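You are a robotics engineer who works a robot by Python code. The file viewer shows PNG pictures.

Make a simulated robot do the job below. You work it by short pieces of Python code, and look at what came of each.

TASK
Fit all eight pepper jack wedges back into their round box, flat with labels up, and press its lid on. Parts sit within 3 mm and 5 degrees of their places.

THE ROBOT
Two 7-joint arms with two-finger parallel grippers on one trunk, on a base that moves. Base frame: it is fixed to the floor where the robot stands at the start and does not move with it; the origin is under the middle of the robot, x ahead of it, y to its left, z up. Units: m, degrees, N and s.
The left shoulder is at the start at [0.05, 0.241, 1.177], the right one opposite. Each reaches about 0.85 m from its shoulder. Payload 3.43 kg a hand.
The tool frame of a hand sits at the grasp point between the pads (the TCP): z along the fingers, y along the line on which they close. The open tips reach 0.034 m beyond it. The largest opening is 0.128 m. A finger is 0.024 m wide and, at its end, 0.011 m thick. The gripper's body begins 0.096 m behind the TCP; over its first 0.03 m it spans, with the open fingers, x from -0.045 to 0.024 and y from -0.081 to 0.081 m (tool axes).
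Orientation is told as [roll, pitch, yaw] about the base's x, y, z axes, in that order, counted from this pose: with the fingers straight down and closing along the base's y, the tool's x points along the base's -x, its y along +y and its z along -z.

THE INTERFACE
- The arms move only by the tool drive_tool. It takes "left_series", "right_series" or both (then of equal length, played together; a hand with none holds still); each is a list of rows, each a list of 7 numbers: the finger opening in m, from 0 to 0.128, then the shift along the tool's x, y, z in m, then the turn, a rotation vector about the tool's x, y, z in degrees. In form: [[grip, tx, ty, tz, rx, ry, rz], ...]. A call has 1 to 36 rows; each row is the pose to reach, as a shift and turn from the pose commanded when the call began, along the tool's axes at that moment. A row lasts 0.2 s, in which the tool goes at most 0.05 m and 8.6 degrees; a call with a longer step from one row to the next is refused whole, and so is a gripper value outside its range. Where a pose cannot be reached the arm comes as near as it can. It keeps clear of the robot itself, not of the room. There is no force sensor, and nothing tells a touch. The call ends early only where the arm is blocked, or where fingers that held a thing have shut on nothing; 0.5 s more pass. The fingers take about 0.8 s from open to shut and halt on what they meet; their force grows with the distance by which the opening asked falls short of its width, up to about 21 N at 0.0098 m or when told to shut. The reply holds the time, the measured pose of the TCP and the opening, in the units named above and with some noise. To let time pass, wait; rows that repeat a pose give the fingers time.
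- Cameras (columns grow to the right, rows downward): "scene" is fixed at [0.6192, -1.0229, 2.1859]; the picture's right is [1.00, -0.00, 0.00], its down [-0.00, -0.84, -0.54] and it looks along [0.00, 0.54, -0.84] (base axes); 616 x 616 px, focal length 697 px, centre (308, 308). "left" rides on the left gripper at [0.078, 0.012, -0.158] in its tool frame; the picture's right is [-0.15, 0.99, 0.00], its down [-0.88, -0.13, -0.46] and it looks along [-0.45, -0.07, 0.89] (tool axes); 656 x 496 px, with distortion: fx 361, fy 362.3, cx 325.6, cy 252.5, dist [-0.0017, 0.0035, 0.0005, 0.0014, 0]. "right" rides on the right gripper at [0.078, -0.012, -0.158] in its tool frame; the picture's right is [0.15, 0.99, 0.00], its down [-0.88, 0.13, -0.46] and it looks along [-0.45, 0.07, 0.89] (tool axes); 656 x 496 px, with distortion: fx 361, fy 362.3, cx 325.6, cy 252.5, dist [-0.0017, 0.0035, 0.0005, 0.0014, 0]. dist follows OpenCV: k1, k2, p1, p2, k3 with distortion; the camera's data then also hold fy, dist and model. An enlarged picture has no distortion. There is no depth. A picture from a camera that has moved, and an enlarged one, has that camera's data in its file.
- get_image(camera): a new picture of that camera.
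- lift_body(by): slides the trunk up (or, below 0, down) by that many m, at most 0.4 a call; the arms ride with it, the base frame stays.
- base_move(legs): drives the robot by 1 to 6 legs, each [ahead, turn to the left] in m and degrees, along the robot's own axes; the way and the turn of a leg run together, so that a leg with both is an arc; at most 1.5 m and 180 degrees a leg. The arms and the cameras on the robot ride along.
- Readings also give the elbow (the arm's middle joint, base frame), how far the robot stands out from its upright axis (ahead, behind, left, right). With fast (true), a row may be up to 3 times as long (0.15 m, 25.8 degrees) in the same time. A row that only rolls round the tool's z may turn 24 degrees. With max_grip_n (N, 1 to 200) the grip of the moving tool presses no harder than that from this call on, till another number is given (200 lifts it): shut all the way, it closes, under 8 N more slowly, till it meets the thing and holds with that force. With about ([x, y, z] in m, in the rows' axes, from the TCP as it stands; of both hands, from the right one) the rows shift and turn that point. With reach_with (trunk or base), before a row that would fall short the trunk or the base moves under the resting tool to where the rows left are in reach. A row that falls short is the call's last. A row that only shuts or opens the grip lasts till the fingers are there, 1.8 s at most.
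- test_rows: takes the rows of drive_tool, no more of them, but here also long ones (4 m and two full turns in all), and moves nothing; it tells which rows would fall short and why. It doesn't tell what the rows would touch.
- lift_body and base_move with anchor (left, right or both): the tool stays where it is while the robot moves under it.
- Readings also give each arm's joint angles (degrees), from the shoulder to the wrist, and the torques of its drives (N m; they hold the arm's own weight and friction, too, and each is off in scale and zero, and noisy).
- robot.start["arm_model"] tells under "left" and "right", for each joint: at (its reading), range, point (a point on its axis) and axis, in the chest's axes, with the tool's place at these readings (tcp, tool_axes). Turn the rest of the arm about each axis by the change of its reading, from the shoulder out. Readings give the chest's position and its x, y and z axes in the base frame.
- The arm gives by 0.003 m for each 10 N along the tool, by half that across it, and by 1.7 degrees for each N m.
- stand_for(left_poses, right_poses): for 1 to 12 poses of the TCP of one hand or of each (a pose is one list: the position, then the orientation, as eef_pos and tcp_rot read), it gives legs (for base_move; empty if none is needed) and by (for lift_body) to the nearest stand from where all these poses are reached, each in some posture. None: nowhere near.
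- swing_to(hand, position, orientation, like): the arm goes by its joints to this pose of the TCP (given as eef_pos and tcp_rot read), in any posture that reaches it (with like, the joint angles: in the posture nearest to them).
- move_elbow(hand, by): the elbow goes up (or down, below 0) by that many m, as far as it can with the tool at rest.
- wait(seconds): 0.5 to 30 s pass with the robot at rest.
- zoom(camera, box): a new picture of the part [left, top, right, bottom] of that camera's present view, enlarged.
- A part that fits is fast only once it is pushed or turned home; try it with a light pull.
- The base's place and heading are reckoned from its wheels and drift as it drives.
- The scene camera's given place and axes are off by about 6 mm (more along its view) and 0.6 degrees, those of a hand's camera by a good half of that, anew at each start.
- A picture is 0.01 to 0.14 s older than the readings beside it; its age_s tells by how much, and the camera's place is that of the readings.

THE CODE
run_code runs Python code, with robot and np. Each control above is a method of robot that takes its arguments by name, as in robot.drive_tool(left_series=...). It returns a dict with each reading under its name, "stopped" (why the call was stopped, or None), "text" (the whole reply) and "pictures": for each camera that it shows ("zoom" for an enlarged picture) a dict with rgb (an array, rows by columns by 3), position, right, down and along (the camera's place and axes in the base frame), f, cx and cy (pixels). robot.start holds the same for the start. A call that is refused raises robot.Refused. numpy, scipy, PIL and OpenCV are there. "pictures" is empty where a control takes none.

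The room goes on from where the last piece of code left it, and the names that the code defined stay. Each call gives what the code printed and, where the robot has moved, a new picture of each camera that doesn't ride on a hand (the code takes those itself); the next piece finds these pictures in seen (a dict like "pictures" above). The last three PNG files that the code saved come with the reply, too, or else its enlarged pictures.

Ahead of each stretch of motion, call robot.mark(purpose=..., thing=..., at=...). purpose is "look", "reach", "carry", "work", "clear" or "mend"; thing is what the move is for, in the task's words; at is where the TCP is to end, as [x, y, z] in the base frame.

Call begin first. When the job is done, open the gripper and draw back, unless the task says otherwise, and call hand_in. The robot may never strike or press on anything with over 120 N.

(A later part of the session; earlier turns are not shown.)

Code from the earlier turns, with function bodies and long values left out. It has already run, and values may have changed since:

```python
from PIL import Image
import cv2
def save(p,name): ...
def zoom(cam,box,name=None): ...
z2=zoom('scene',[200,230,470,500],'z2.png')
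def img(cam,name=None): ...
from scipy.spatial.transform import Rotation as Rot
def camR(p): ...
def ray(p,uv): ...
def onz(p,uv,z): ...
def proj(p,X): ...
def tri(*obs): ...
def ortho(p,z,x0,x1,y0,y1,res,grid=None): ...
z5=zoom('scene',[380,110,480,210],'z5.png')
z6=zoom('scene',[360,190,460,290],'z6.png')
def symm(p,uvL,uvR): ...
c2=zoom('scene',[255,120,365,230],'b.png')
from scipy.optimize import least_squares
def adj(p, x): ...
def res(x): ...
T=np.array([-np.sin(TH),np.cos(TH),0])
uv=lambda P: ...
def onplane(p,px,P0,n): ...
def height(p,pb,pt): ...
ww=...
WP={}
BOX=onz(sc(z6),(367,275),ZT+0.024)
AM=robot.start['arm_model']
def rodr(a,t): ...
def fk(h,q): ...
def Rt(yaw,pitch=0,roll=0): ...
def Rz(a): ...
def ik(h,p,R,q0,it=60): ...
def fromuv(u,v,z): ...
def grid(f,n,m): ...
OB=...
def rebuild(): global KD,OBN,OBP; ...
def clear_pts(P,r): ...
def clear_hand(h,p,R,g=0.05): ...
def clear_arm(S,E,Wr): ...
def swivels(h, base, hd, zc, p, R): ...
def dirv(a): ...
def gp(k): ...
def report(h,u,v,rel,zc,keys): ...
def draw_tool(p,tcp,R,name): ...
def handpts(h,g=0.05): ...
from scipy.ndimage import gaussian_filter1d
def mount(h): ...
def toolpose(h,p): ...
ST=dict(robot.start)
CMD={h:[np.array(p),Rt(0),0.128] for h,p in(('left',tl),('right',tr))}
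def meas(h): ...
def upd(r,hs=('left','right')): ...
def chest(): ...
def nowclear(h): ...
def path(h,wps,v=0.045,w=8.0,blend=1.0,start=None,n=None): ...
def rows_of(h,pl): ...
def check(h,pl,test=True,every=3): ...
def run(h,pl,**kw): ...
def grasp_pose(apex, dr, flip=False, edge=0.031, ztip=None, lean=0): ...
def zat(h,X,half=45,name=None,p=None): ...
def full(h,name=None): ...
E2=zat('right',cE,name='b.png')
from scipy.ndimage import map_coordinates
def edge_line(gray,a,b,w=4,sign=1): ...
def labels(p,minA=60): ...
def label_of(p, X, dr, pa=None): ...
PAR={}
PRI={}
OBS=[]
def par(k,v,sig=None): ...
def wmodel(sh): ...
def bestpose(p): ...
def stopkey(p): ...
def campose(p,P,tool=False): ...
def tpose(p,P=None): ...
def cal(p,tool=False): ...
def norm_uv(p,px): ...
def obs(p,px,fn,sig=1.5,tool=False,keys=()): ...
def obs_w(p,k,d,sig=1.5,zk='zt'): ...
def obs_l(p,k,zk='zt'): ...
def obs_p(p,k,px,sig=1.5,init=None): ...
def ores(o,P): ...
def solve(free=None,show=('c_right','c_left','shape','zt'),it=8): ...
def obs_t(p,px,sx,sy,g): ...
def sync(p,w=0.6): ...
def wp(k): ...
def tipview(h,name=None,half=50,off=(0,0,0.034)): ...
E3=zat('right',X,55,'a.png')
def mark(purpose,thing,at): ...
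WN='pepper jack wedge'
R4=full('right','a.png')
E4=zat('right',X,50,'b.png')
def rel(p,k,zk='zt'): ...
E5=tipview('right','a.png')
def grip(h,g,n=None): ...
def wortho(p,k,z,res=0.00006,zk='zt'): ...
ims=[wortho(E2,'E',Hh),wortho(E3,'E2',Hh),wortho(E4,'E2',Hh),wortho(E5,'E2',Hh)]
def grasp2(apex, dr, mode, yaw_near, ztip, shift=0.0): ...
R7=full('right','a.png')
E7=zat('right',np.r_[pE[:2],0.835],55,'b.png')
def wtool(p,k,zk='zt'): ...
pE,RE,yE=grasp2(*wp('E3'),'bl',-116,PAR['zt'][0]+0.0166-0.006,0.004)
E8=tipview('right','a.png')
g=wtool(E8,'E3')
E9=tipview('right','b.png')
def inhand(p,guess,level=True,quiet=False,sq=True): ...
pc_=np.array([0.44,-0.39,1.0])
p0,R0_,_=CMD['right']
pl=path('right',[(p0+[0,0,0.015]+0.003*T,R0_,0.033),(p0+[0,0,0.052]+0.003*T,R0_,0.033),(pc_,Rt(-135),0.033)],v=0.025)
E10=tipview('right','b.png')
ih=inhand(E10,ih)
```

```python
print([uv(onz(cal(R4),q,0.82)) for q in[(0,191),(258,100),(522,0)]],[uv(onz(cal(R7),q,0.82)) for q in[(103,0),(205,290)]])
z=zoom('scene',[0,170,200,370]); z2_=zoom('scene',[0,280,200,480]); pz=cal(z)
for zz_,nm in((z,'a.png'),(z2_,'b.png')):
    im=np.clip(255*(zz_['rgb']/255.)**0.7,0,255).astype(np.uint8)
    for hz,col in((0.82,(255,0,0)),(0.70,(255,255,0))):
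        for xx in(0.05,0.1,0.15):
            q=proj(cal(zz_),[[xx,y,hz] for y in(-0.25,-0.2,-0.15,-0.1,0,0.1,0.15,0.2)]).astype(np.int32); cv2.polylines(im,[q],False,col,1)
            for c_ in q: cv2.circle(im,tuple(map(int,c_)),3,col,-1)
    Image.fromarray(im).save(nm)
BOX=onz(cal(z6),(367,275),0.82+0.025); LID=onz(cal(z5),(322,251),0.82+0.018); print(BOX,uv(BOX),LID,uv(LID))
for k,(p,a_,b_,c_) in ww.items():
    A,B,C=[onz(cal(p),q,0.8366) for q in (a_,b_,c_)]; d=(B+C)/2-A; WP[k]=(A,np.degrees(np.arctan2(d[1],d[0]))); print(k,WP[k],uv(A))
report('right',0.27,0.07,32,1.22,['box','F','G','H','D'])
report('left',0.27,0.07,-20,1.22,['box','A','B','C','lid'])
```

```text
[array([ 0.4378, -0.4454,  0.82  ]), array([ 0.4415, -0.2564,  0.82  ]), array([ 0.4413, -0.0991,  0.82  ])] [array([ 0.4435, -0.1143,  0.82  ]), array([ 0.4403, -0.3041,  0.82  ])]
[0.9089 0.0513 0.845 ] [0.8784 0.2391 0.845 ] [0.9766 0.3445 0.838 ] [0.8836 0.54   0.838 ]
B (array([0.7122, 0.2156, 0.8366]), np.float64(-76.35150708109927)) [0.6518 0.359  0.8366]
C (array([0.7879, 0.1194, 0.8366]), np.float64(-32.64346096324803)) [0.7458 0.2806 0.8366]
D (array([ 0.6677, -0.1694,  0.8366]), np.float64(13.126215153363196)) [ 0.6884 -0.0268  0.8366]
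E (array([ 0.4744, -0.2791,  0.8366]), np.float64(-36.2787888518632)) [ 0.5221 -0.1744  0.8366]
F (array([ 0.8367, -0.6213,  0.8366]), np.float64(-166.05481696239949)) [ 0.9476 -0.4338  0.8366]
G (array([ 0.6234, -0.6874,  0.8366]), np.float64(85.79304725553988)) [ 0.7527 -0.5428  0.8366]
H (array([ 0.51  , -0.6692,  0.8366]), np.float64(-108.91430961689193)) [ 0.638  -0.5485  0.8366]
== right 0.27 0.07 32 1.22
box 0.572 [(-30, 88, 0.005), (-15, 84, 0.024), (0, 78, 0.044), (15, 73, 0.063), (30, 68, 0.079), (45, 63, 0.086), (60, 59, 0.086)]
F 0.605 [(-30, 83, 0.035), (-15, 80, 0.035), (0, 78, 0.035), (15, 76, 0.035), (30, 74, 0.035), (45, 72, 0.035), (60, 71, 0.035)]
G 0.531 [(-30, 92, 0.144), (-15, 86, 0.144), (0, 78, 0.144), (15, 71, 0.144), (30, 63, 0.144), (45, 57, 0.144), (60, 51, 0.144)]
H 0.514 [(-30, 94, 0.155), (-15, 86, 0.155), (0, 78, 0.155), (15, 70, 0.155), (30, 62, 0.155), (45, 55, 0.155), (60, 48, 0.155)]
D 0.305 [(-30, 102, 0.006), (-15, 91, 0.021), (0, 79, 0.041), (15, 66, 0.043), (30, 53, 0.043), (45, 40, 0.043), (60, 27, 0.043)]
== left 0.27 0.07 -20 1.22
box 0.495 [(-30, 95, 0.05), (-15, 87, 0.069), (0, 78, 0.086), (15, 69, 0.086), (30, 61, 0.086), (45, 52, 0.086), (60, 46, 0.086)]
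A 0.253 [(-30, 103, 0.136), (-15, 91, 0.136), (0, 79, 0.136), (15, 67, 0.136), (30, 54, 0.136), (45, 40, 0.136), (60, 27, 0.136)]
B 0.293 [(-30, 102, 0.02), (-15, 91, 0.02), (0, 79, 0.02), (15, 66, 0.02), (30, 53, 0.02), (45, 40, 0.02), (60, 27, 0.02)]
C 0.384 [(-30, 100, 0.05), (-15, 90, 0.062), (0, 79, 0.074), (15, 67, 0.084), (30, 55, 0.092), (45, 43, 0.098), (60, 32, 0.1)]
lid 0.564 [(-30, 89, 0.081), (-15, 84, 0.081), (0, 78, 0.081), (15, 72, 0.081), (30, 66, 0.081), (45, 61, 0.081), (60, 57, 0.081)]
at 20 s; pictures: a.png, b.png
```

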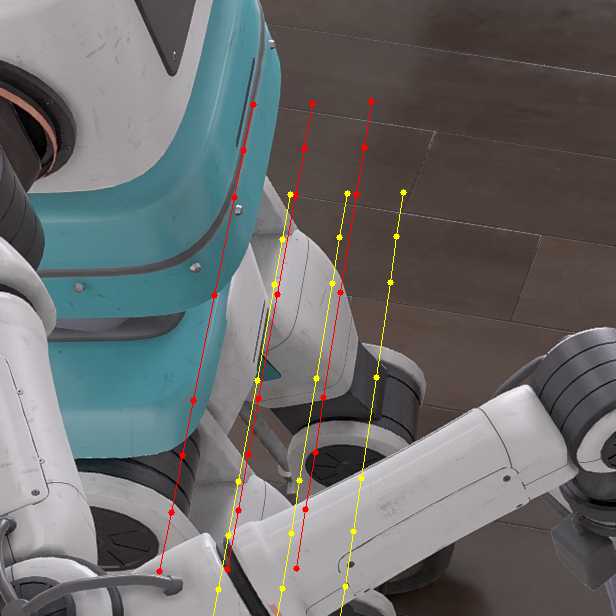

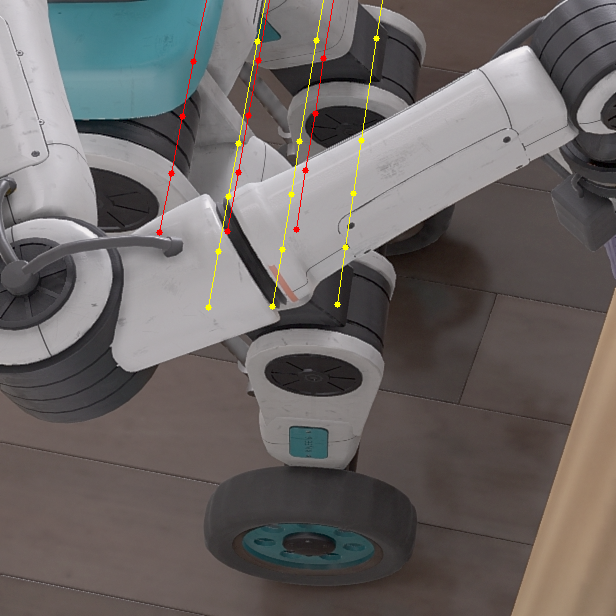

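```python
def simbase(legs):
    c,Rc=chest(); b=np.r_[ST['robot x, y, heading'][:2],0]; hd=np.degrees(np.arctan2(Rc[1,0],Rc[0,0])); b0=b.copy(); h0=hd; worst={}
    for a,t_ in legs:
        for i in range(15):
            hd+=t_/30; b=b+dirv(hd)*a/15; hd+=t_/30; Rb=Rz(hd-h0); f=lambda P:Rb@(np.array(P)-b0)+b
            for h in CMD:
                p,R=meas(h); ca=clear_arm(f(c+Rc@AM[h]['pt'][1]),f(ST[h+'_elbow']),f(p-0.236*R[:,2])); ch=clear_hand(h,f(p),Rb@R,ST[h+'_width'])
                worst[h+'arm']=min(worst.get(h+'arm',(9,)),ca); worst[h]=min(worst.get(h,(9,)),ch)
    print(worst); return min(v[0] for v in worst.values())
legs=[[0.274,0],[0,22]]
assert simbase(legs)>0.025
r=robot.base_move(legs=legs); upd(r); print(r['text'][:300])
for h in CMD: CMD[h][:2]=meas(h)
R11=full('right','a.png'); L11=full('left','b.png')
```

```text
{'leftarm': (0.266, 'card'), 'left': (0.047, 'card'), 'rightarm': (0.106, 'card'), 'right': (0.057, 'red')}
t 26.2 stopped stopped in leg 2: the robot was blocked (the scanner: something stands in the base's way); the commanded pose is now the measured one chest [0.2775, -0.0008, 1.2212] base [0.2766, -0.0005, 15.4]
  left [0.5711, 0.2303, 1.1601] [0.0, 0.1, 15.5] w 0.1278 q [112.2, 40.3, -80.1, 116.4, 116.6, -103.3, 80.7] elb [0.4334, 0.4842, 1.3176] clr ((0.287, 'card'), (0.079, 'card'))
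  right [0.8057, -0.2573, 1.0007] [0.2, -0.1, -119.4] w 0.0389 q [88.1, 70.3, -84.9, 101.6, -90.1, 93.3, -13.9] elb [0.5843, -0.4615, 1.2165] clr ((0.123, 'wall'), (0.069, 'org'))
time: 26.2
left_eef_pos: [0.5711, 0.2303, 1.1601]
left_tcp_rot: [0.0, 0.1, 15.5]
left_width: 0.1278
left_joint angles: [112.2, 40.3, -80.1, 116.4, 116.6, -103.3, 80.7]
left_joint torques: [10.05, -0.72, 5.55, -2.53, 0.07, -0.17, -0.18]
left_elbow: [0.4334, 0.4842, 1.3176]
right_eef_pos: [0.8057, -0.
at 26 s; pictures: scene, a.png, b.png
```

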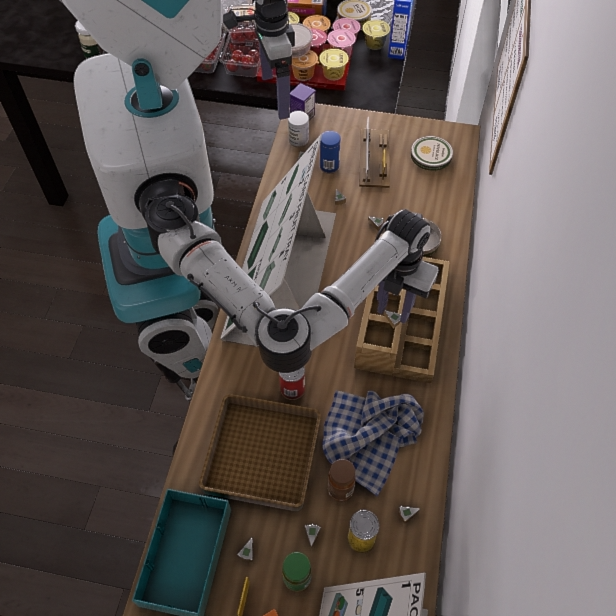

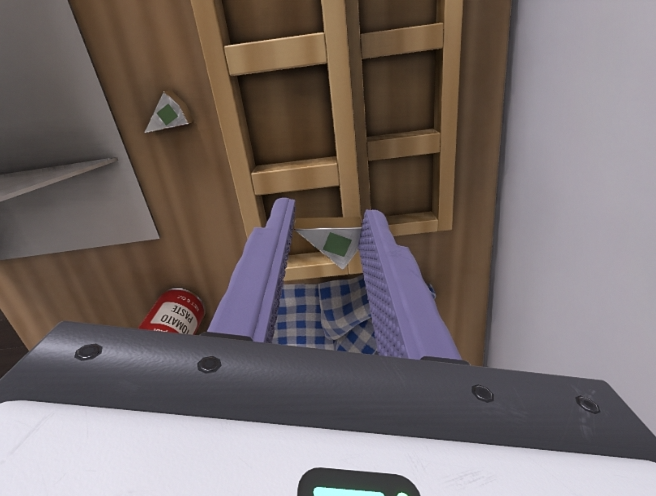

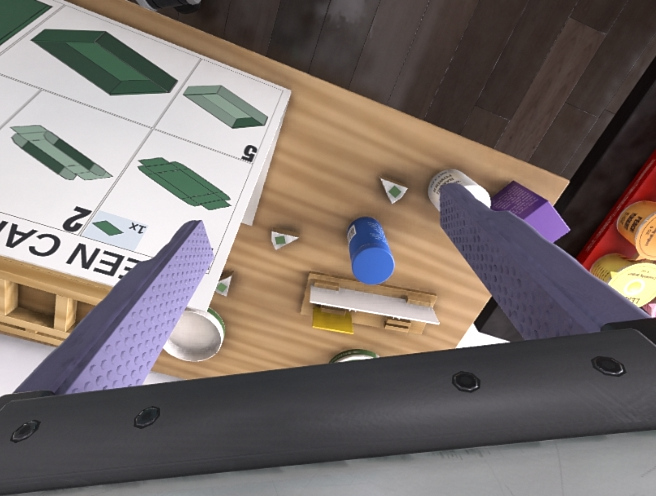

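```python
EP=[None]; EPC={}
def new_epoch(prev=None):
    k='ep%d'%(len(EPC)+1); EPC[k]=np.r_[ST['robot x, y, heading'][:2],0]; par(k,np.zeros(3) if prev is None else PAR[prev],[0.02,0.02,0.03]); EP[0]=k
def toworld(t,R,k,P=None):
    if k is None: return t,R
    e=(P or PAR)[k]; Re=Rz(np.degrees(e[2])); return Re@(t-EPC[k])+EPC[k]+[e[0],e[1],0],Re@R
def rawmeas(h):
    r=ST[h+'_tcp_rot']; return np.array(ST[h+'_eef_pos']),Rt(r[2],r[1],r[0])
def meas(h): return toworld(*rawmeas(h),EP[0])
def chest(): return toworld(np.array(ST['chest position']),np.array(ST['chest axes']).T,EP[0])
def tag(z,h):
    if h!='scene': z['cmd']=[np.array(CMD[h][0]),np.array(CMD[h][1])]; z['meas']=rawmeas(h); z['h']=h; z['w']=ST[h+'_width']; z['ep']=EP[0]
    return z
def full(h,name=None): return tag(img(h,name),h)
def zat(h,X,half=45,name=None,p=None):
    p=p or full(h); u,v=proj(cal(p),X)[0]; Hh,Ww=p['rgb'].shape[:2]; hw=half*Ww/Hh
    u=np.clip(u,hw,Ww-hw); v=np.clip(v,half,Hh-half)
    return tag(zoom(h,[int(u-hw),int(v-half),int(u+hw),int(v+half)],name),h)
def tipview(h,name=None,half=50,off=(0,0,0.034)):
    p=full(h); t,R=tpose(p); return zat(h,t+R@np.array(off),half,name,p)
def tpose(p,P=None):
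    P=P or PAR
    if 'bp' not in p: p['bp']=bestpose(p)
    t,R=toworld(*p['bp'],p.get('ep'),P); d=P.get(stopkey(p),np.zeros(6)); return t+d[3:],Rot.from_rotvec(d[:3]).as_matrix()@R
def obs(p,px,fn,sig=1.5,tool=False,keys=()):
    ks=list(keys)+['c_'+p.get('h','scene')]
    if 'h' in p and not tool:
        ks.append(par(stopkey(p),np.zeros(6),[.0012]*3+[.0008]*3))
        if p.get('ep'): ks.append(p['ep'])
    OBS.append((p,norm_uv(p,px),fn,sig/p['f'],tool,ks))
def obs_l(p,k,zk='zt',sig=None):
    w=PAR['w'+k]; X=np.r_[w[:2],PAR[zk][0]+0.0169]+0.0274*dirv(np.degrees(w[2])); q=label_of(p,X,np.degrees(w[2]),cal(p))
    d=np.linalg.norm(onz(cal(p),q.mean(0),X[2])-X)
    if d>0.015: raise ValueError('label %s is %.3f off'%(k,d))
    obs_w(p,k,{'l%d'%i:q[i] for i in range(4)},sig or 0.4,zk)
def lc(k,zk='zt'): a,d=wp(k); return a+0.0274*dirv(d)+[0,0,PAR[zk][0]+0.0169]
print(ST['chest axes'])
new_epoch()
for k in 'BCFGH': par('w'+k,np.r_[WP[k][0][:2],np.radians(WP[k][1])])
for k in 'BCFGHD':
    try: obs_l(z6 if k=='C' else (z2 if k=='D' else zat('scene',lc(k),50)),k)
    except Exception as e: print(k,e)
obs_l(zat('right',lc('D')),'D')
for k in 'ABC':
    try: obs_l(zat('left',lc(k)),k)
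    except Exception as e: print(k,e)
R11=full('right'); L11=full('left')
obs_p(R11,'card2',(159.5,239),1); obs_p(L11,'card1',(291,90),1)
PRI['shape']=(PAR['shape'].copy(),np.ones(7))
OBS.append((None,None,lambda P:np.array([(P['shape'][5]-P['shape'][4]-0.014)/3e-5,(P['shape'][6]-0.006)/2e-5]),None,None,['shape']))
solve(show=('c_scene','c_right','c_left','ep1','zt','shape','wD','wF'))
for h in CMD: CMD[h][:2]=tpose(R11 if h=='right' else L11)
BL1=zat('left',BOX,45,'a.png'); z=zoom('left',[0,230,240,400]); save(z,'b.png'); OL=tag(z,'left')
```

```text
[[0.9635, 0.2677, 0.0], [-0.2677, 0.9635, 0.0], [0.0, 0.0, 1.0]]
cost 77.4 bad []
c_scene [ 0.0029  0.0045  0.0188 -0.0008  0.0004 -0.0042] +- [0.002  0.0024 0.0015 0.0038 0.0032 0.0028]
c_right [-0.0033  0.0005  0.0051 -0.0014 -0.0016 -0.0043] +- [0.0018 0.0014 0.0013 0.0003 0.0004 0.0008]
c_left [ 0.0026  0.006   0.0029  0.0009 -0.0005  0.0063] +- [0.0022 0.0019 0.0013 0.0004 0.0005 0.0008]
ep1 [-0.0025  0.0003  0.0071] +- [0.0009 0.0011 0.002 ]
zt [0.82] +- [0.001]
shape [0.0368 0.0147 0.0401 0.0166 0.0203 0.0343 0.006 ] +- [0.0002 0.0001 0.0002 0.0003 0.0001 0.0001 0.    ]
wD [ 0.6679 -0.1691  0.2036] +- [0.0006 0.0005 0.0032]
wF [ 0.8374 -0.6208 -2.8814] +- [0.001  0.0009 0.007 ]
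at 26 s; pictures: a.png, b.png
```

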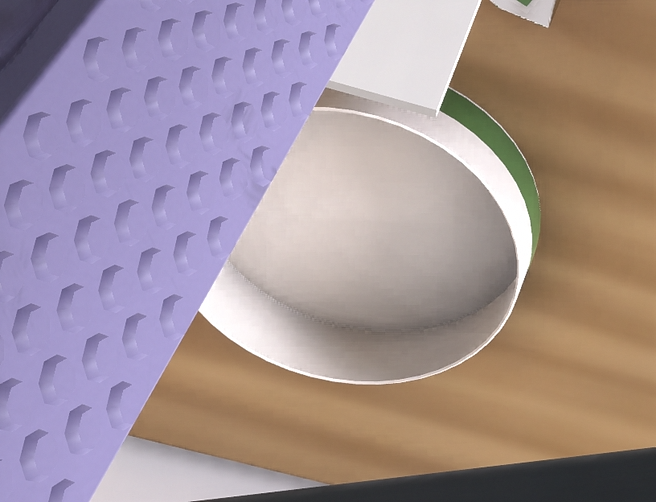

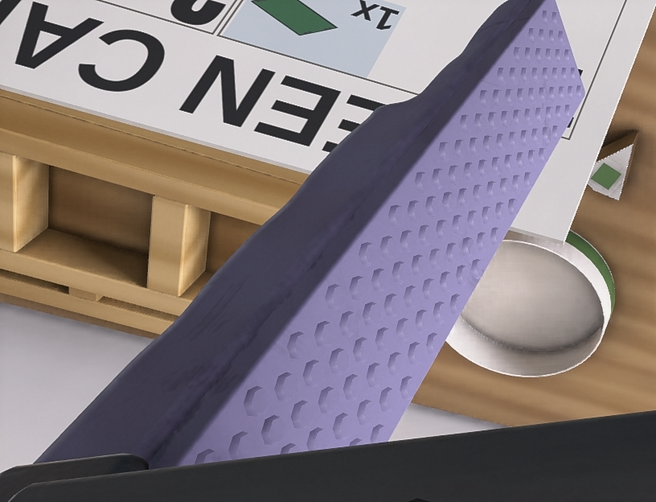

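```python
X,e=tri((cal(R11),(264,281)),(cal(z2),(359,277))); print(uv(X),e); zo=X[2]
X,e=tri((cal(R11),(452,231)),(cal(z2),(532,333))); print(uv(X),e); zo2=X[2]
X,e=tri((cal(BL1),(436,110)),(cal(c2),(370,79))); print('card top',uv(X),e)
hi=[onz(cal(z2),(359,277),zo),onz(cal(z2),(447,290),zo),onz(cal(z6),(351,305),zo),onz(cal(z6),(127,268),zo)]
lo=[onz(cal(z2),(443,322),zo2),onz(cal(z2),(532,333),zo2),onz(cal(z6),(552,440),zo2),onz(cal(z6),(336,403),zo2)]
print([uv(x) for x in hi],[uv(x) for x in lo],hi[2],np.linalg.norm((hi[2]-BOX)[:2]))
def quad(c,z): return grid(lambda a,b:np.r_[((c[0]*(1-a)+c[1]*a)*(1-b)+(c[3]*(1-a)+c[2]*a)*b)[:2],z],18,66)
OB['org']=np.vstack([quad(hi,z) for z in np.linspace(0.83,zo,9)]+[quad(lo,z) for z in np.linspace(0.83,zo2,4)]); rebuild()
IH=ih
def place_pose(IH,dr,a,zb,C=None):
    C=BOX if C is None else C; R=Rz(dr)@IH[1].T; R=Rt(np.degrees(np.arctan2(-R[1,0],-R[0,0])))
    return np.r_[(C+a*dirv(dr))[:2],zb]-R@IH[0],R
def yawof(R): return np.degrees(np.arctan2(-R[1,0],-R[0,0]))
c,Rc=chest(); Sh=c+Rc@AM['right']['pt'][1]
for dr in range(-30,-330,-22):
    p,R=place_pose(IH,dr,0.0058,0.836); print(dr,round(yawof(R)),p,np.linalg.norm(p-0.236*R[:,2]-Sh).round(3),clear_hand('right',p,R,0.046))
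```

```text
[ 0.7772 -0.1481  0.9067] [0.0008, 0.0008]
[ 0.945  -0.1508  0.8584] [0.0003, 0.0003]
card top [0.6202 0.2908 1.0845] [0.0001, 0.0001]
[array([ 0.778 , -0.1483,  0.9067]), array([ 0.8594, -0.1471,  0.9067]), array([0.8706, 0.1737, 0.9067]), array([0.7847, 0.1761, 0.9067])] [array([ 0.8614, -0.1546,  0.8584]), array([ 0.9447, -0.1509,  0.8584]), array([0.9555, 0.1611, 0.8584]), array([0.8718, 0.1638, 0.8584])] [ 0.8877 -0.0111  0.9067] 0.06589439875669847
-30 -107 [0.9338 0.0456 0.8803] 0.614 (0.037, 'wall')
-52 -129 [0.9299 0.0367 0.8803] 0.607 (0.039, 'wall')
-74 -151 [0.9229 0.0299 0.8803] 0.598 (0.027, 'org')
-96 -173 [0.9139 0.0262 0.8803] 0.588 (0.016, 'org')
-118 165 [0.9041 0.0262 0.8803] 0.58 (0.001, 'org')
-140 143 [0.8951 0.0298 0.8803] 0.573 (0.002, 'org')
-162 121 [0.888  0.0365 0.8803] 0.57 (0.012, 'org')
-184 99 [0.884  0.0454 0.8803] 0.571 (0.028, 'org')
-206 77 [0.8836 0.0552 0.8803] 0.575 (0.049, 'org')
-228 55 [0.8869 0.0643 0.8803] 0.582 (0.048, 'org')
-250 33 [0.8934 0.0716 0.8803] 0.591 (0.048, 'org')
-272 11 [0.9022 0.0759 0.8803] 0.601 (0.049, 'org')
-294 -11 [0.9119 0.0766 0.8803] 0.609 (0.051, 'org')
-316 -33 [0.9212 0.0737 0.8803] 0.616 (0.051, 'org')
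at 26 s; pictures: none, as the robot has not moved
```

```python
pP,RP=place_pose(IH,-82,0.0058,0.836)
mark('carry',WN,pP)
pl=path('right',[([0.912,0.025,0.985],Rt(-155),0.033),(pP+[-0.002,0.004,0.035],RP,0.033)],v=0.04); check('right',pl,every=2)
run('right',pl)
R12=full('right','a.png'); B1=zat('right',BOX,105,'b.png'); E11=tipview('right'); IH=inhand(E11,IH)
```

```text
1 [ 0.812 -0.234  0.999] [ 88.  67. -85. 100. -90.  93.  -9.] 0.0 [ 0.6   -0.447  1.218] (0.122, 'wall') (0.057, 'org')
3 [ 0.837 -0.168  0.996] [ 88.  55. -85.  93. -91.  93.   4.] 0.0 [ 0.643 -0.397  1.216] (0.104, 'card') (0.054, 'org')
5 [ 0.865 -0.098  0.992] [ 88.  41. -86.  81. -92.  93.  15.] 0.0 [ 0.678 -0.333  1.215] (0.085, 'card') (0.05, 'org')
7 [ 0.891 -0.029  0.988] [ 88.  27. -86.  65. -93.  92.  22.] 0.0 [ 0.697 -0.259  1.214] (0.08, 'card') (0.046, 'org')
9 [0.912 0.023 0.966] [ 87.  14. -87.  46. -94.  90.  24.] 0.0 [ 0.698 -0.188  1.206] (0.074, 'card') (0.037, 'org')
11 [0.917 0.032 0.919] [ 83.  10. -88.  39. -95.  85.  25.] 0.0 [ 0.693 -0.166  1.183] (0.058, 'card') (0.031, 'org')
12 [0.918 0.032 0.915] [ 82.  10. -88.  39. -95.  85.  24.] 0.0 [ 0.693 -0.165  1.181] (0.057, 'card') (0.032, 'org')
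rows 13 worst arm (0.057, 'card', 12) hand (0.03, 'org', 10) q end [ 82.  10. -88.  39. -95.  85.  24.]
every row is in reach
t 29.2 stopped None chest [0.2776, -0.0007, 1.2212] base [0.2766, -0.0005, 15.4]
  right [0.9205, 0.0303, 0.9151] [-0.2, 0.0, -160.0] w 0.0389 q [82.1, 9.3, -86.7, 38.1, -96.2, 85.0, 24.4] elb [0.6945, -0.1648, 1.1801] clr ((0.056, 'card'), (0.033, 'org'))
label in tool [-0.0095  0.0069  0.0277] depth 0.006 squeeze,angles [ 0.02 -0.02] rms 0.04 px [378.9 353.4]
at 29 s; pictures: scene, a.png, b.png
```

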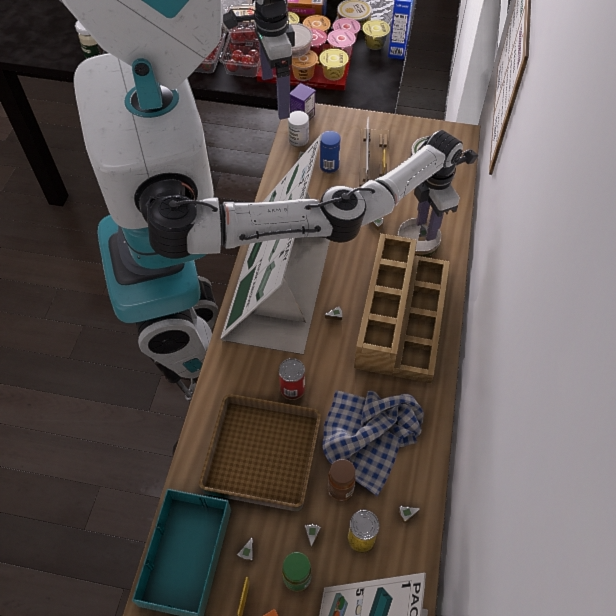

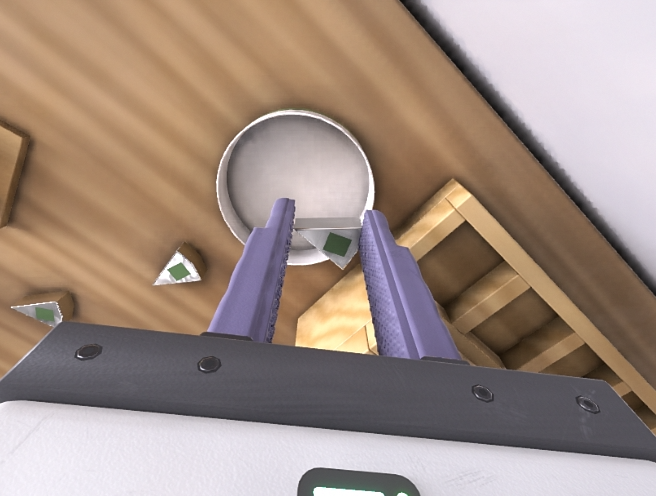

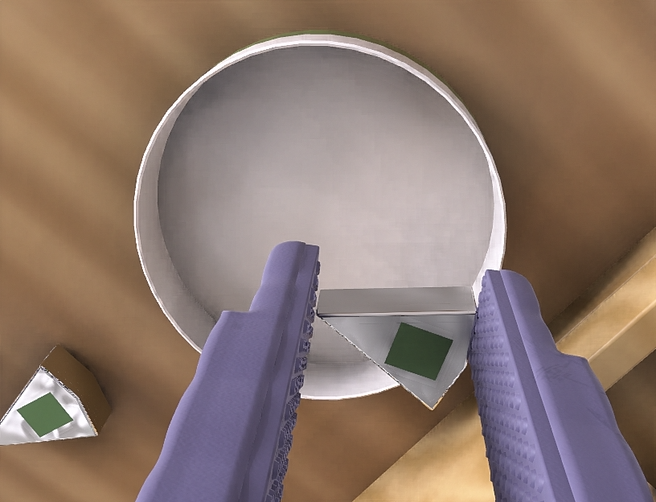

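```python
def tiles(h,C,r=0.03,half=55):
    p=full(h); return [zat(h,C+r*1.2*dirv(a+yawof(tpose(p)[1])),half,p=p) for a in(45,135,225,315)]
def mosaic(ts,C,z,half=0.062,res=0.00011):
    xs=np.arange(-half,half,res); X,Y=np.meshgrid(xs,-xs); P=np.stack([X.ravel()+C[0],Y.ravel()+C[1],np.full(X.size,z)],1); acc=0; ws=1e-9
    for p in ts:
        u=(proj(cal(p),P)-0.5).astype(np.float32); ux,uy=u[:,0].reshape(X.shape),u[:,1].reshape(X.shape); Hh,Ww=p['rgb'].shape[:2]
        w=np.clip(np.minimum(np.minimum(ux,Ww-1-ux),np.minimum(uy,Hh-1-uy)),0,None)[...,None]**2
        acc=acc+w*cv2.remap(p['rgb'],ux,uy,cv2.INTER_CUBIC); ws=ws+w
    return np.clip(acc/ws,0,255).astype(np.uint8)
obs_l(zat('right',lc('C')),'C'); obs_l(zat('right',lc('B')),'B'); solve(show=('ep1','zt','wC'))
T1=tiles('right',BOX); Image.fromarray(mosaic(T1,BOX,0.845)).save('a.png')
Image.fromarray(np.vstack([np.hstack([T1[1]['rgb'],T1[2]['rgb']]),np.hstack([T1[0]['rgb'],T1[3]['rgb']])])).save('b.png')
```

```text
cost 80.4 bad []
ep1 [-0.0026 -0.      0.0077] +- [0.0009 0.001  0.0018]
zt [0.8197] +- [0.0009]
wC [ 0.7879  0.1213 -0.5724] +- [0.0009 0.0008 0.0034]
at 29 s; pictures: a.png, b.png
```

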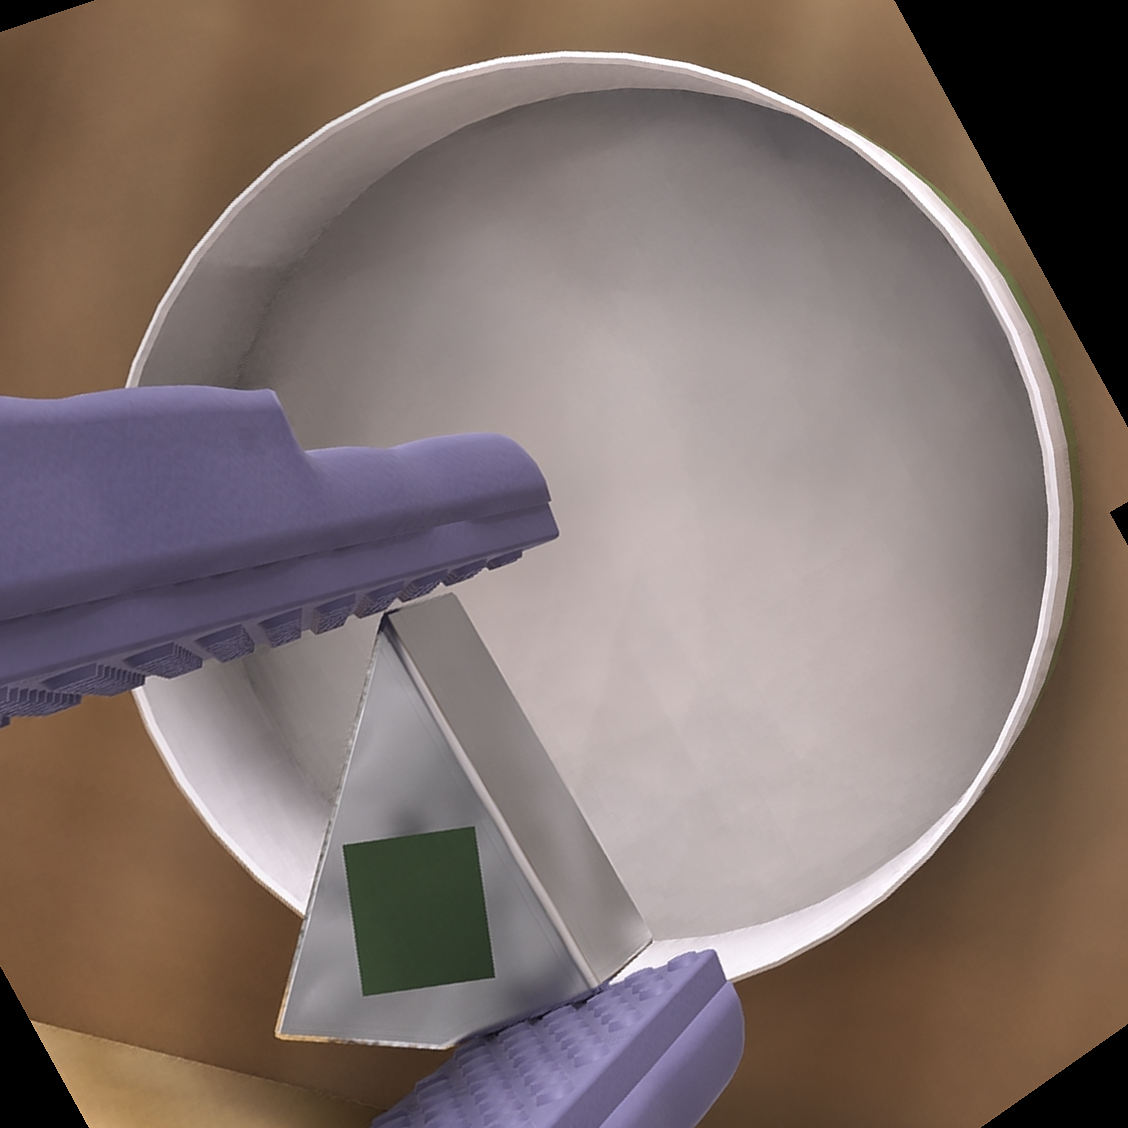

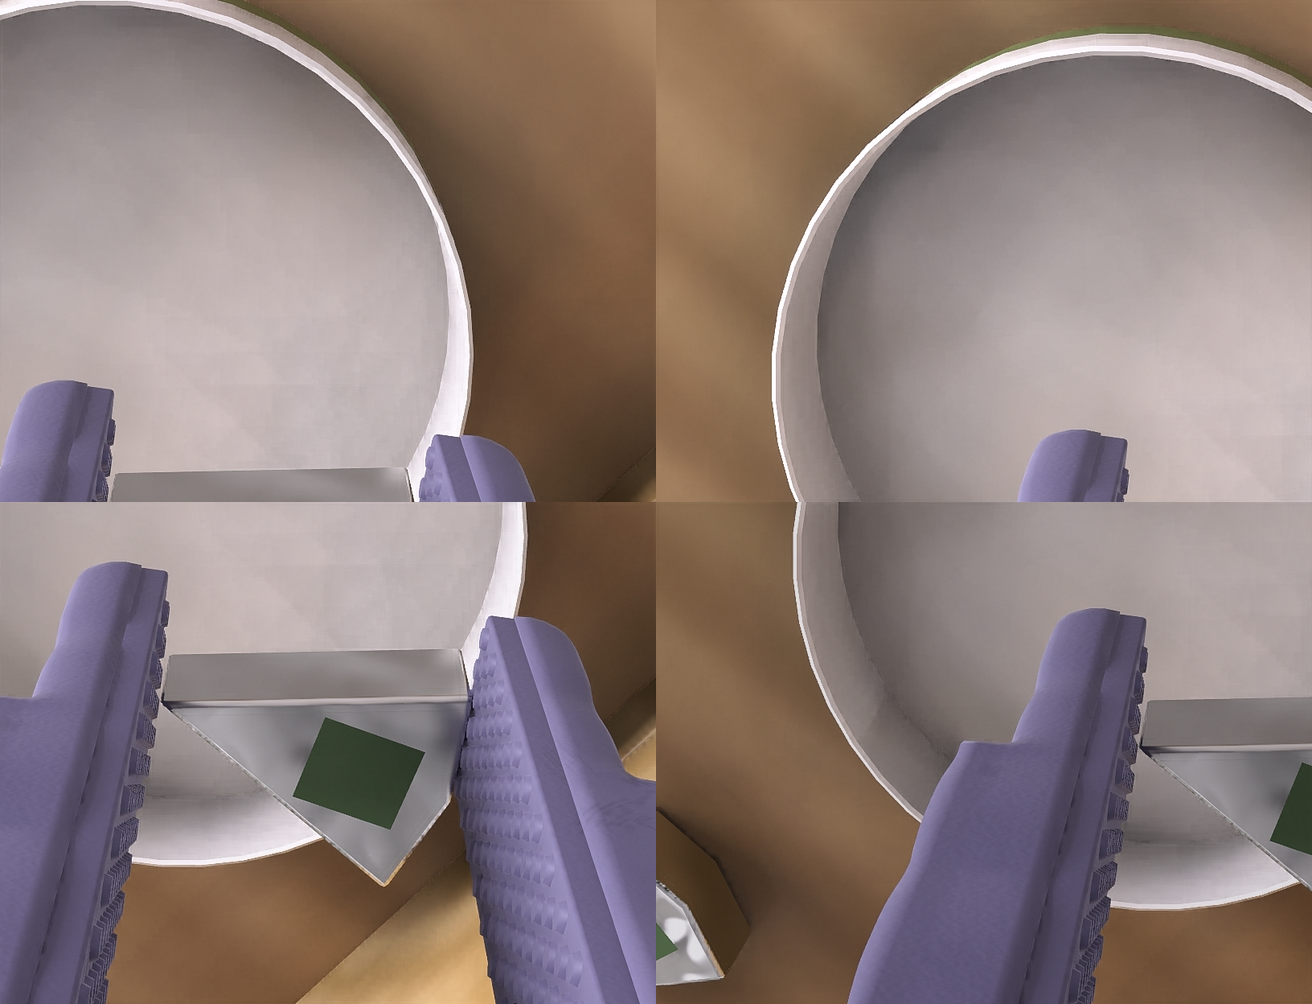

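```python
par('box',[0.911,0.056]); par('boxs',[0.0526,0.0514,0.023,0.0012])   # Ro, Ri, rim height, floor
def ring_edges(p,C,r,z,kind,win=0.003,step=2.0,angs=None):
    pc=cal(p); im=p['rgb'].astype(float); Hh,Ww=im.shape[:2]; out=[]; cam=pc['position']
    for a in (np.arange(0,360,step) if angs is None else angs):
        e=dirv(a); facing=((cam-C)[:2]@e[:2]-r)/(cam[2]-z)
        if kind=='outer' and facing>-0.02 or kind=='inner' and facing<0.02 or kind=='floor' and facing>-0.12: continue
        t=np.arange(-win,win,0.00005); u=proj(pc,np.r_[C[:2],z]+np.outer(r+t,e))
        if u.min()<3 or u[:,0].max()>Ww-3 or u[:,1].max()>Hh-3: continue
        c_=np.stack([map_coordinates(im[...,k],[u[:,1]-.5,u[:,0]-.5],order=1) for k in range(3)],1)
        if ((c_[:,2]>c_[:,1]*1.17+4)).any(): continue
        g=np.gradient(gaussian_filter1d(c_[:,2],2))*(-1 if kind in('outer','any') else 1); i=np.argmax(g)
        if g[i]<0.7 or i<5 or i>len(t)-6: continue
        if kind=='outer' and c_[min(i+20,len(t)-1),2]>0.8*c_[min(i+20,len(t)-1),0]: continue
        w=np.clip(g-0.5*g[i],0,None)*(abs(np.arange(len(t))-i)<14); out.append((w@u)/w.sum())
    return np.array(out)
def circfit(P,r=None,sc_=0.0003):
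    c0=np.linalg.lstsq(np.c_[2*P[:,:2],np.ones(len(P))],(P[:,:2]**2).sum(1),rcond=None)[0]; x0=np.r_[c0[:2],np.sqrt(c0[2]+c0[:2]@c0[:2])]
    s_=least_squares(lambda x:np.linalg.norm(P[:,:2]-x[:2],axis=1)-(r or x[2]),x0,loss='cauchy',f_scale=sc_,x_scale=0.001); return s_.x,s_.fun
def obs_ring(p,kind,bk='box',win=0.003,C=None):
    sh=PAR['boxs']; ri,zi={'outer':(0,2),'inner':(1,2),'floor':(1,3)}[kind]; z=PAR['zt'][0]+sh[zi]; C=np.r_[PAR[bk],z] if C is None else C
    px=ring_edges(p,C,sh[ri],z,kind,win)
    if len(px)<8: print(kind,'few'); return
    P=np.array([onz(cal(p),u,z) for u in px]); x,f=circfit(P); ok=abs(f)<0.0004; px=px[ok]; print(kind,len(px),len(ok),x,np.std(f[ok]).round(5))
    n=np.c_[norm_uv(p,px),np.ones(len(px))]; ks=[bk,'boxs','zt','c_'+p.get('h','scene')]
    if 'h' in p: ks+=[par(stopkey(p),np.zeros(6),[.0012]*3+[.0008]*3)]+([p['ep']] if p.get('ep') else [])
    def fn(Q):
        t,R=campose(p,Q); d=n@R.T; X=t+d*((Q['zt'][0]+Q['boxs'][zi]-t[2])/d[:,2:]); return (np.linalg.norm(X[:,:2]-Q[bk],axis=1)-Q['boxs'][ri])/0.0004
    OBS.append((None,None,fn,None,None,ks))
for p in(B1,z6,BL1): obs_ring(p,'outer',win=0.005)
solve(show=('box','boxs','zt'))
for p in(B1,z6,BL1): obs_ring(p,'inner',win=0.0012); obs_ring(p,'floor',win=0.0016)
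solve(show=('box','boxs','zt','c_right','c_left','ep1'))
BOX=np.r_[PAR['box'],PAR['zt'][0]+PAR['boxs'][2]]
A_=[];R_=[]
for p in T1:
    px=ring_edges(p,BOX,PAR['boxs'][0],BOX[2],'outer',0.0015,0.25)
    if len(px)<50: continue
    P=np.array([onz(cal(p),u,BOX[2]) for u in px]); x,f=circfit(P); ok=abs(f)<0.0002; A_+=list(np.arctan2(*(P-BOX)[ok][:,[1,0]].T)); R_+=list(f[ok])
A_=np.array(A_);R_=np.array(R_)
for n_ in(24,32,36,40,48,56,64): c_=np.mean(R_*np.exp(1j*n_*A_)); print(n_,round(abs(c_)*1e6,1),round(np.degrees(np.angle(c_))/n_,2))
```

```text
outer 81 81 [0.91   0.0549 0.0531] 0.00011
outer 92 92 [0.9103 0.0556 0.0529] 8e-05
outer 65 65 [0.9107 0.0548 0.0531] 6e-05
cost 91.5 bad []
box [0.9103 0.0552] +- [0.0009 0.0008]
boxs [0.0529 0.0514 0.0236 0.0012] +- [ 0.0001 31.6228  0.0003 31.6228]
zt [0.8197] +- [0.0009]
inner 45 45 [0.9098 0.0552 0.0522] 0.0001
floor 52 62 [0.9102 0.0551 0.0518] 9e-05
inner 51 52 [0.9105 0.0554 0.0517] 8e-05
floor 45 48 [0.9103 0.0552 0.0519] 0.0001
inner 56 56 [0.9104 0.0553 0.0519] 0.00011
floor 34 38 [0.9105 0.0549 0.0519] 0.00012
cost 121.8 bad []
box [0.9105 0.0557] +- [0.0008 0.0007]
boxs [0.0529 0.0518 0.0235 0.0014] +- [0.0001 0.0001 0.0003 0.0003]
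zt [0.8196] +- [0.0009]
c_right [-0.0025  0.0008  0.0047 -0.0015 -0.0014 -0.0042] +- [0.0014 0.0011 0.001  0.0003 0.0004 0.0008]
c_left [ 0.002   0.008   0.0038  0.0004 -0.0006  0.0064] +- [0.0015 0.0013 0.0011 0.0003 0.0004 0.0008]
ep1 [-0.0023  0.0001  0.008 ] +- [0.0008 0.0009 0.0015]
24 2.1 7.16
32 1.2 1.37
36 2.0 2.41
40 5.2 -3.75
48 20.9 2.12
56 6.0 0.23
64 2.4 -2.66
at 29 s; pictures: none, as the robot has not moved
```

```python
for nm,im in zip('2345',ims if False else [wortho(E2,'E',0.0163),wortho(E3,'E2',0.0163),wortho(E4,'E2',0.0163),wortho(E5,'E2',0.0163)]):
    gr=cv2.GaussianBlur(im[...,2].astype(float),(0,0),1.5); V=[(52,301),(668,57),(722,301),(668,545)]
    Ls=[edge_line(gr,V[i],V[(i+1)%4],14,-1) for i in range(4)]; q=np.array([np.cross(Ls[i-1],Ls[i]) for i in range(4)]); q=q[:,:2]/q[:,2:]*0.06-[3,18]
    print(nm,q.round(2).tolist(),[round(np.degrees(np.arctan(abs(l[0]/l[1]))),2) for l in Ls])
A0=0.0056; PH=-80.4
im=mosaic(T1,BOX,BOX[2],res=0.0002); M=wmodel(PAR['shape']); Wm=np.array([M[k] for k in('ap','cl','mb','cr')])
for i in range(8):
    P=(Wm+[A0,0,0])@Rz(PH+45*i).T; cv2.polylines(im,[np.c_[(P[:,0]+0.062)/0.0002,(0.062-P[:,1])/0.0002].astype(np.int32)],True,(255,0,0),1)
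Image.fromarray(im).save('a.png')
sync(B1,0.8); pP,RP=place_pose(IH,PH,A0,0.8335); print(pP,yawof(RP),'tip above rim',pP[2]-0.034-BOX[2])
```

```text
2 [[0.04, -0.06], [37.21, -14.88], [40.1, -0.11], [37.08, 14.91]] [np.float64(21.74), np.float64(78.92), np.float64(78.62), np.float64(22.0)]
3 [[-0.16, -0.01], [37.23, -14.98], [40.1, 0.18], [36.68, 14.72]] [np.float64(21.82), np.float64(79.29), np.float64(76.74), np.float64(21.79)]
4 [[-0.26, 0.03], [37.05, -14.83], [40.17, -0.22], [36.72, 14.81]] [np.float64(21.72), np.float64(77.93), np.float64(77.08), np.float64(21.79)]
5 [[0.51, 0.44], [37.07, -14.71], [40.13, -0.37], [36.84, 14.53]] [np.float64(22.52), np.float64(77.93), np.float64(77.53), np.float64(21.2)]
sync [-0.0004  0.0025  0.    ] [ 0.2457  0.0734 -0.0407]
[0.9222 0.0332 0.8782] -157.84817727692237 tip above rim 0.0011058283305042105
at 29 s; pictures: a.png
```

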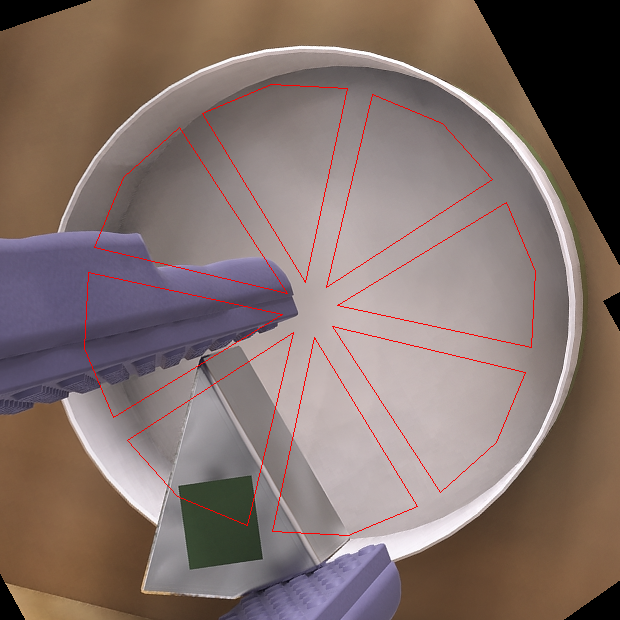

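```python
A0=0.0065; HA=21.8
def boxview(h,name=None): return zat(h,BOX,125 if CMD[h][0][2]<0.9 else 108,name)
def locate(p,C=None,win=0.005,quiet=False):
    # box centre and rim height as seen from this picture alone (rim radius known)
    C=BOX if C is None else C; pc=cal(p); Ro,Ri=PAR['boxs'][:2]
    px=ring_edges(p,C,Ro,C[2],'outer',win,1.0); x,f=circfit(np.array([onz(pc,u,C[2]) for u in px]),Ro); C=np.r_[x[:2],C[2]]
    po=ring_edges(p,C,Ro,C[2],'outer',0.002,1.0); pi_=ring_edges(p,C,Ri,C[2],'inner',0.0014,1.0); D=np.array([ray(pc,u)[1] for u in list(po)+list(pi_)]); rr=np.r_[[Ro]*len(po),[Ri]*len(pi_)]; o=pc['position']
    s_=least_squares(lambda x:np.r_[np.linalg.norm((o+D*((x[2]-o[2])/D[:,2:]))[:,:2]-x[:2],axis=1)-rr,(x[2]-C[2])*0.1],C,loss='cauchy',f_scale=0.0002,x_scale=0.001)
    if not quiet: print('box seen',s_.x,'n',len(po),len(pi_),'med',np.median(abs(s_.fun)).round(5))
    return s_.x
def slot_err(apex,dr,C):
    k=np.round((dr-PH)/45); sd=PH+45*k; e=Rz(sd).T@(apex+0.026*dirv(dr)-C); return round(sd,1),round((e[0]-0.026-A0)*1000,2),round(e[1]*1000,2),round(dr-sd,2)
def held_err(h,name=None):
    p=boxview(h,name); C=locate(p); t,R=tpose(p); a=t+R@IH[0]; Rw=R@IH[1]; dr=np.degrees(np.arctan2(Rw[1,0],Rw[0,0]))
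    tipz=t[2]-0.034-C[2]; print('held: slot, radial, across, turn',slot_err(a,dr,C),'tip above rim',round(tipz*1000,1),'tilt',np.degrees(np.arccos(Rw[2,2])).round(2))
    sd=PH+45*np.round((dr-PH)/45); d=C+(A0+0.026)*dirv(sd)-(a+0.026*dirv(dr)); d[2]=0.0008-tipz
    return p,C,d,sd-dr
p,C,d,da=held_err('right')
tgt=CMD['right'][0]+d+[0,0,0.0006]; print(tgt,d,da)
run('right',path('right',[(tgt+[0,0,0.018],Rz(da)@CMD['right'][1],0.033),(tgt,Rz(da)@CMD['right'][1],0.033)],v=0.014))
B2,C,d,da=held_err('right','a.png'); print(d,da)
```

```text
box seen [0.9105 0.0557 0.843 ] n 164 91 med 5e-05
held: slot, radial, across, turn (np.float64(-80.4), np.float64(-3.52), np.float64(-4.73), np.float64(-1.66)) tip above rim 38.3 tilt 0.02
[0.9227 0.0315 0.8784] [ 0.0052 -0.0027 -0.0375] 1.660774467829441
t 30.6 stopped None chest [0.2775, -0.0009, 1.2213] base [0.2766, -0.0005, 15.4]
  right [0.9255, 0.0247, 0.8786] [-0.3, 0.0, -158.4] w 0.0389 q [78.9, 6.7, -87.3, 31.5, -96.8, 81.2, 19.0] elb [0.6871, -0.1534, 1.1625] clr ((0.042, 'card'), (0.028, 'org'))
box seen [0.9101 0.055  0.8443] n 177 97 med 7e-05
held: slot, radial, across, turn (np.float64(-80.4), np.float64(1.53), np.float64(0.13), np.float64(-0.06)) tip above rim 1.2 tilt 0.07
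[-0.0004  0.0015 -0.0004] 0.06388046076267528
at 31 s; pictures: scene, a.png
```

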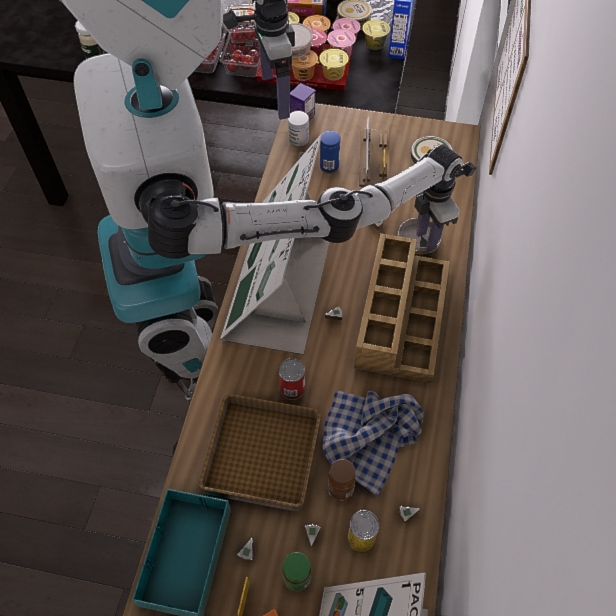

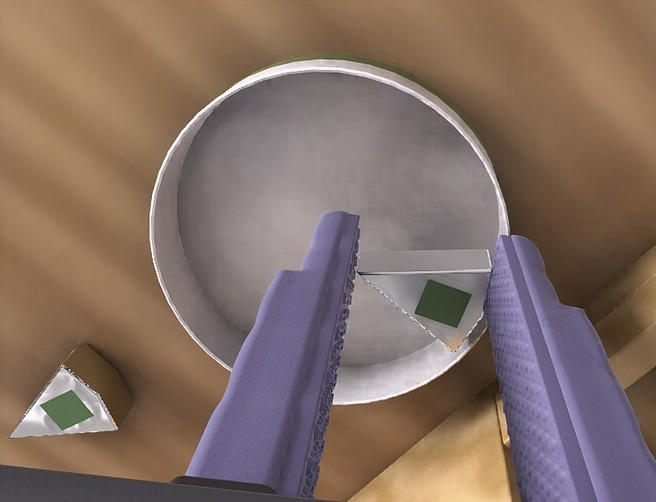

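```python
obs_ring(B2,'outer',win=0.003); obs_ring(B2,'inner',win=0.0014,C=C); obs_l(zat('right',lc('C')),'C'); solve(show=('box','boxs','c_right'))
def nudge(h,d,da=0):
    p,R,g=CMD[h]; run(h,[[p+d,Rz(da)@R,g]])
nudge('right',d)
B3,C,d,da=held_err('right')
def placed(h,name=None,p=None):
    p=p or boxview(h,name); C=locate(p); pc=cal(p); z=C[2]-PAR['boxs'][2]+PAR['boxs'][3]+0.0169; out=[]
    for q in labels(p,200):
        P=np.array([onz(pc,u,z) for u in q]); c_=P.mean(0)
        if np.linalg.norm((c_-C)[:2])>0.05: continue
        e1=(P[1]-P[0]+P[2]-P[3])/2; e2=(P[2]-P[1]+P[3]-P[0])/2
        if np.linalg.norm(e2)>np.linalg.norm(e1): e1,e2=e2,e1
        if e1@(c_-C)<0: e1=-e1
        dr=np.degrees(np.arctan2(e1[1],e1[0])); e=slot_err(c_-0.0273*dirv(dr),dr,C); out.append(e)
        print(' placed slot %.1f radial %.2f across %.2f turn %.2f'%e,'label %.2f x %.2f'%(np.linalg.norm(e1)*1000,np.linalg.norm(e2)*1000))
    return p,C,out
if np.linalg.norm(d[:2])<0.0009:
    mark('clear',WN,CMD['right'][0]+[0,0,0.09]); grip('right',0.047); p,C,o=placed('right','a.png')
```

```text
outer 85 85 [0.9096 0.0549 0.0532] 8e-05
inner 49 49 [0.9093 0.055  0.0524] 0.0001
cost 134.0 bad []
box [0.9104 0.0556] +- [0.0008 0.0007]
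boxs [0.0529 0.0518 0.0235 0.0014] +- [0.0001 0.0001 0.0003 0.0003]
c_right [-0.0024  0.0009  0.0048 -0.0015 -0.0014 -0.0041] +- [0.0013 0.001  0.001  0.0002 0.0004 0.0008]
t 31.2 stopped None chest [0.2775, -0.0007, 1.2212] base [0.2766, -0.0005, 15.4]
  right [0.9267, 0.0272, 0.8792] [-0.3, 0.1, -158.4] w 0.0389 q [78.9, 6.0, -87.2, 30.4, -96.7, 81.1, 18.5] elb [0.6892, -0.1507, 1.1643] clr ((0.044, 'card'), (0.029, 'wall'))
box seen [0.9107 0.0553 0.8431] n 175 98 med 6e-05
held: slot, radial, across, turn (np.float64(-80.4), np.float64(-0.12), np.float64(1.08), np.float64(-0.14)) tip above rim 1.2 tilt 0.15
at 31 s; pictures: scene, 158_zoom.png, 161_zoom.png
```

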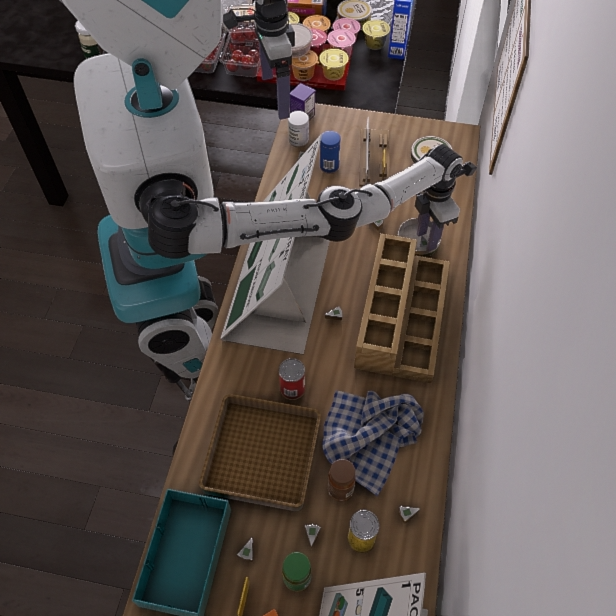

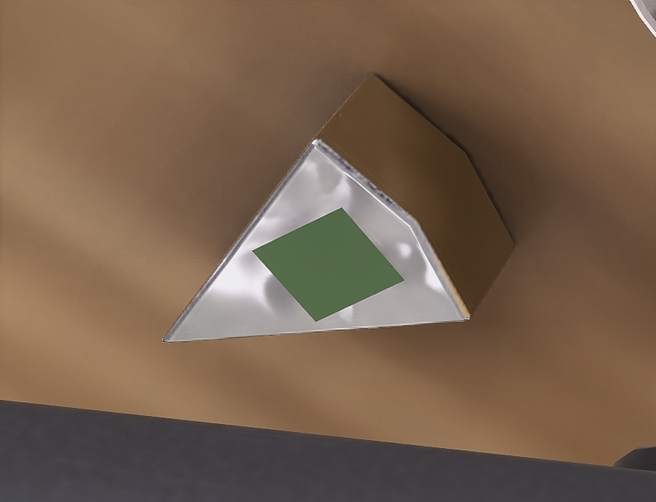

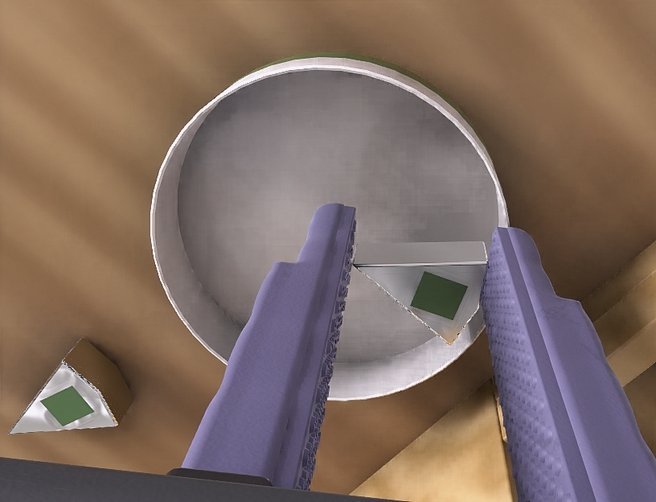

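```python
mark('clear',WN,CMD['right'][0]+[0,0,0.09]); grip('right',0.047); p,C,o=placed('right','a.png')
```

```text
t 31.7 stopped None chest [0.2775, -0.0008, 1.2213] base [0.2766, -0.0005, 15.4]
  right [0.9268, 0.0269, 0.8792] [-0.3, 0.1, -158.4] w 0.0469 q [78.9, 6.1, -87.2, 30.4, -96.8, 81.1, 18.6] elb [0.6892, -0.1507, 1.1643] clr ((0.044, 'card'), (0.027, 'org'))
box seen [0.9107 0.0552 0.843 ] n 179 98 med 5e-05
 placed slot -80.4 radial 0.64 across 0.33 turn -0.29 label 14.04 x 12.15
at 32 s; pictures: scene, a.png
```

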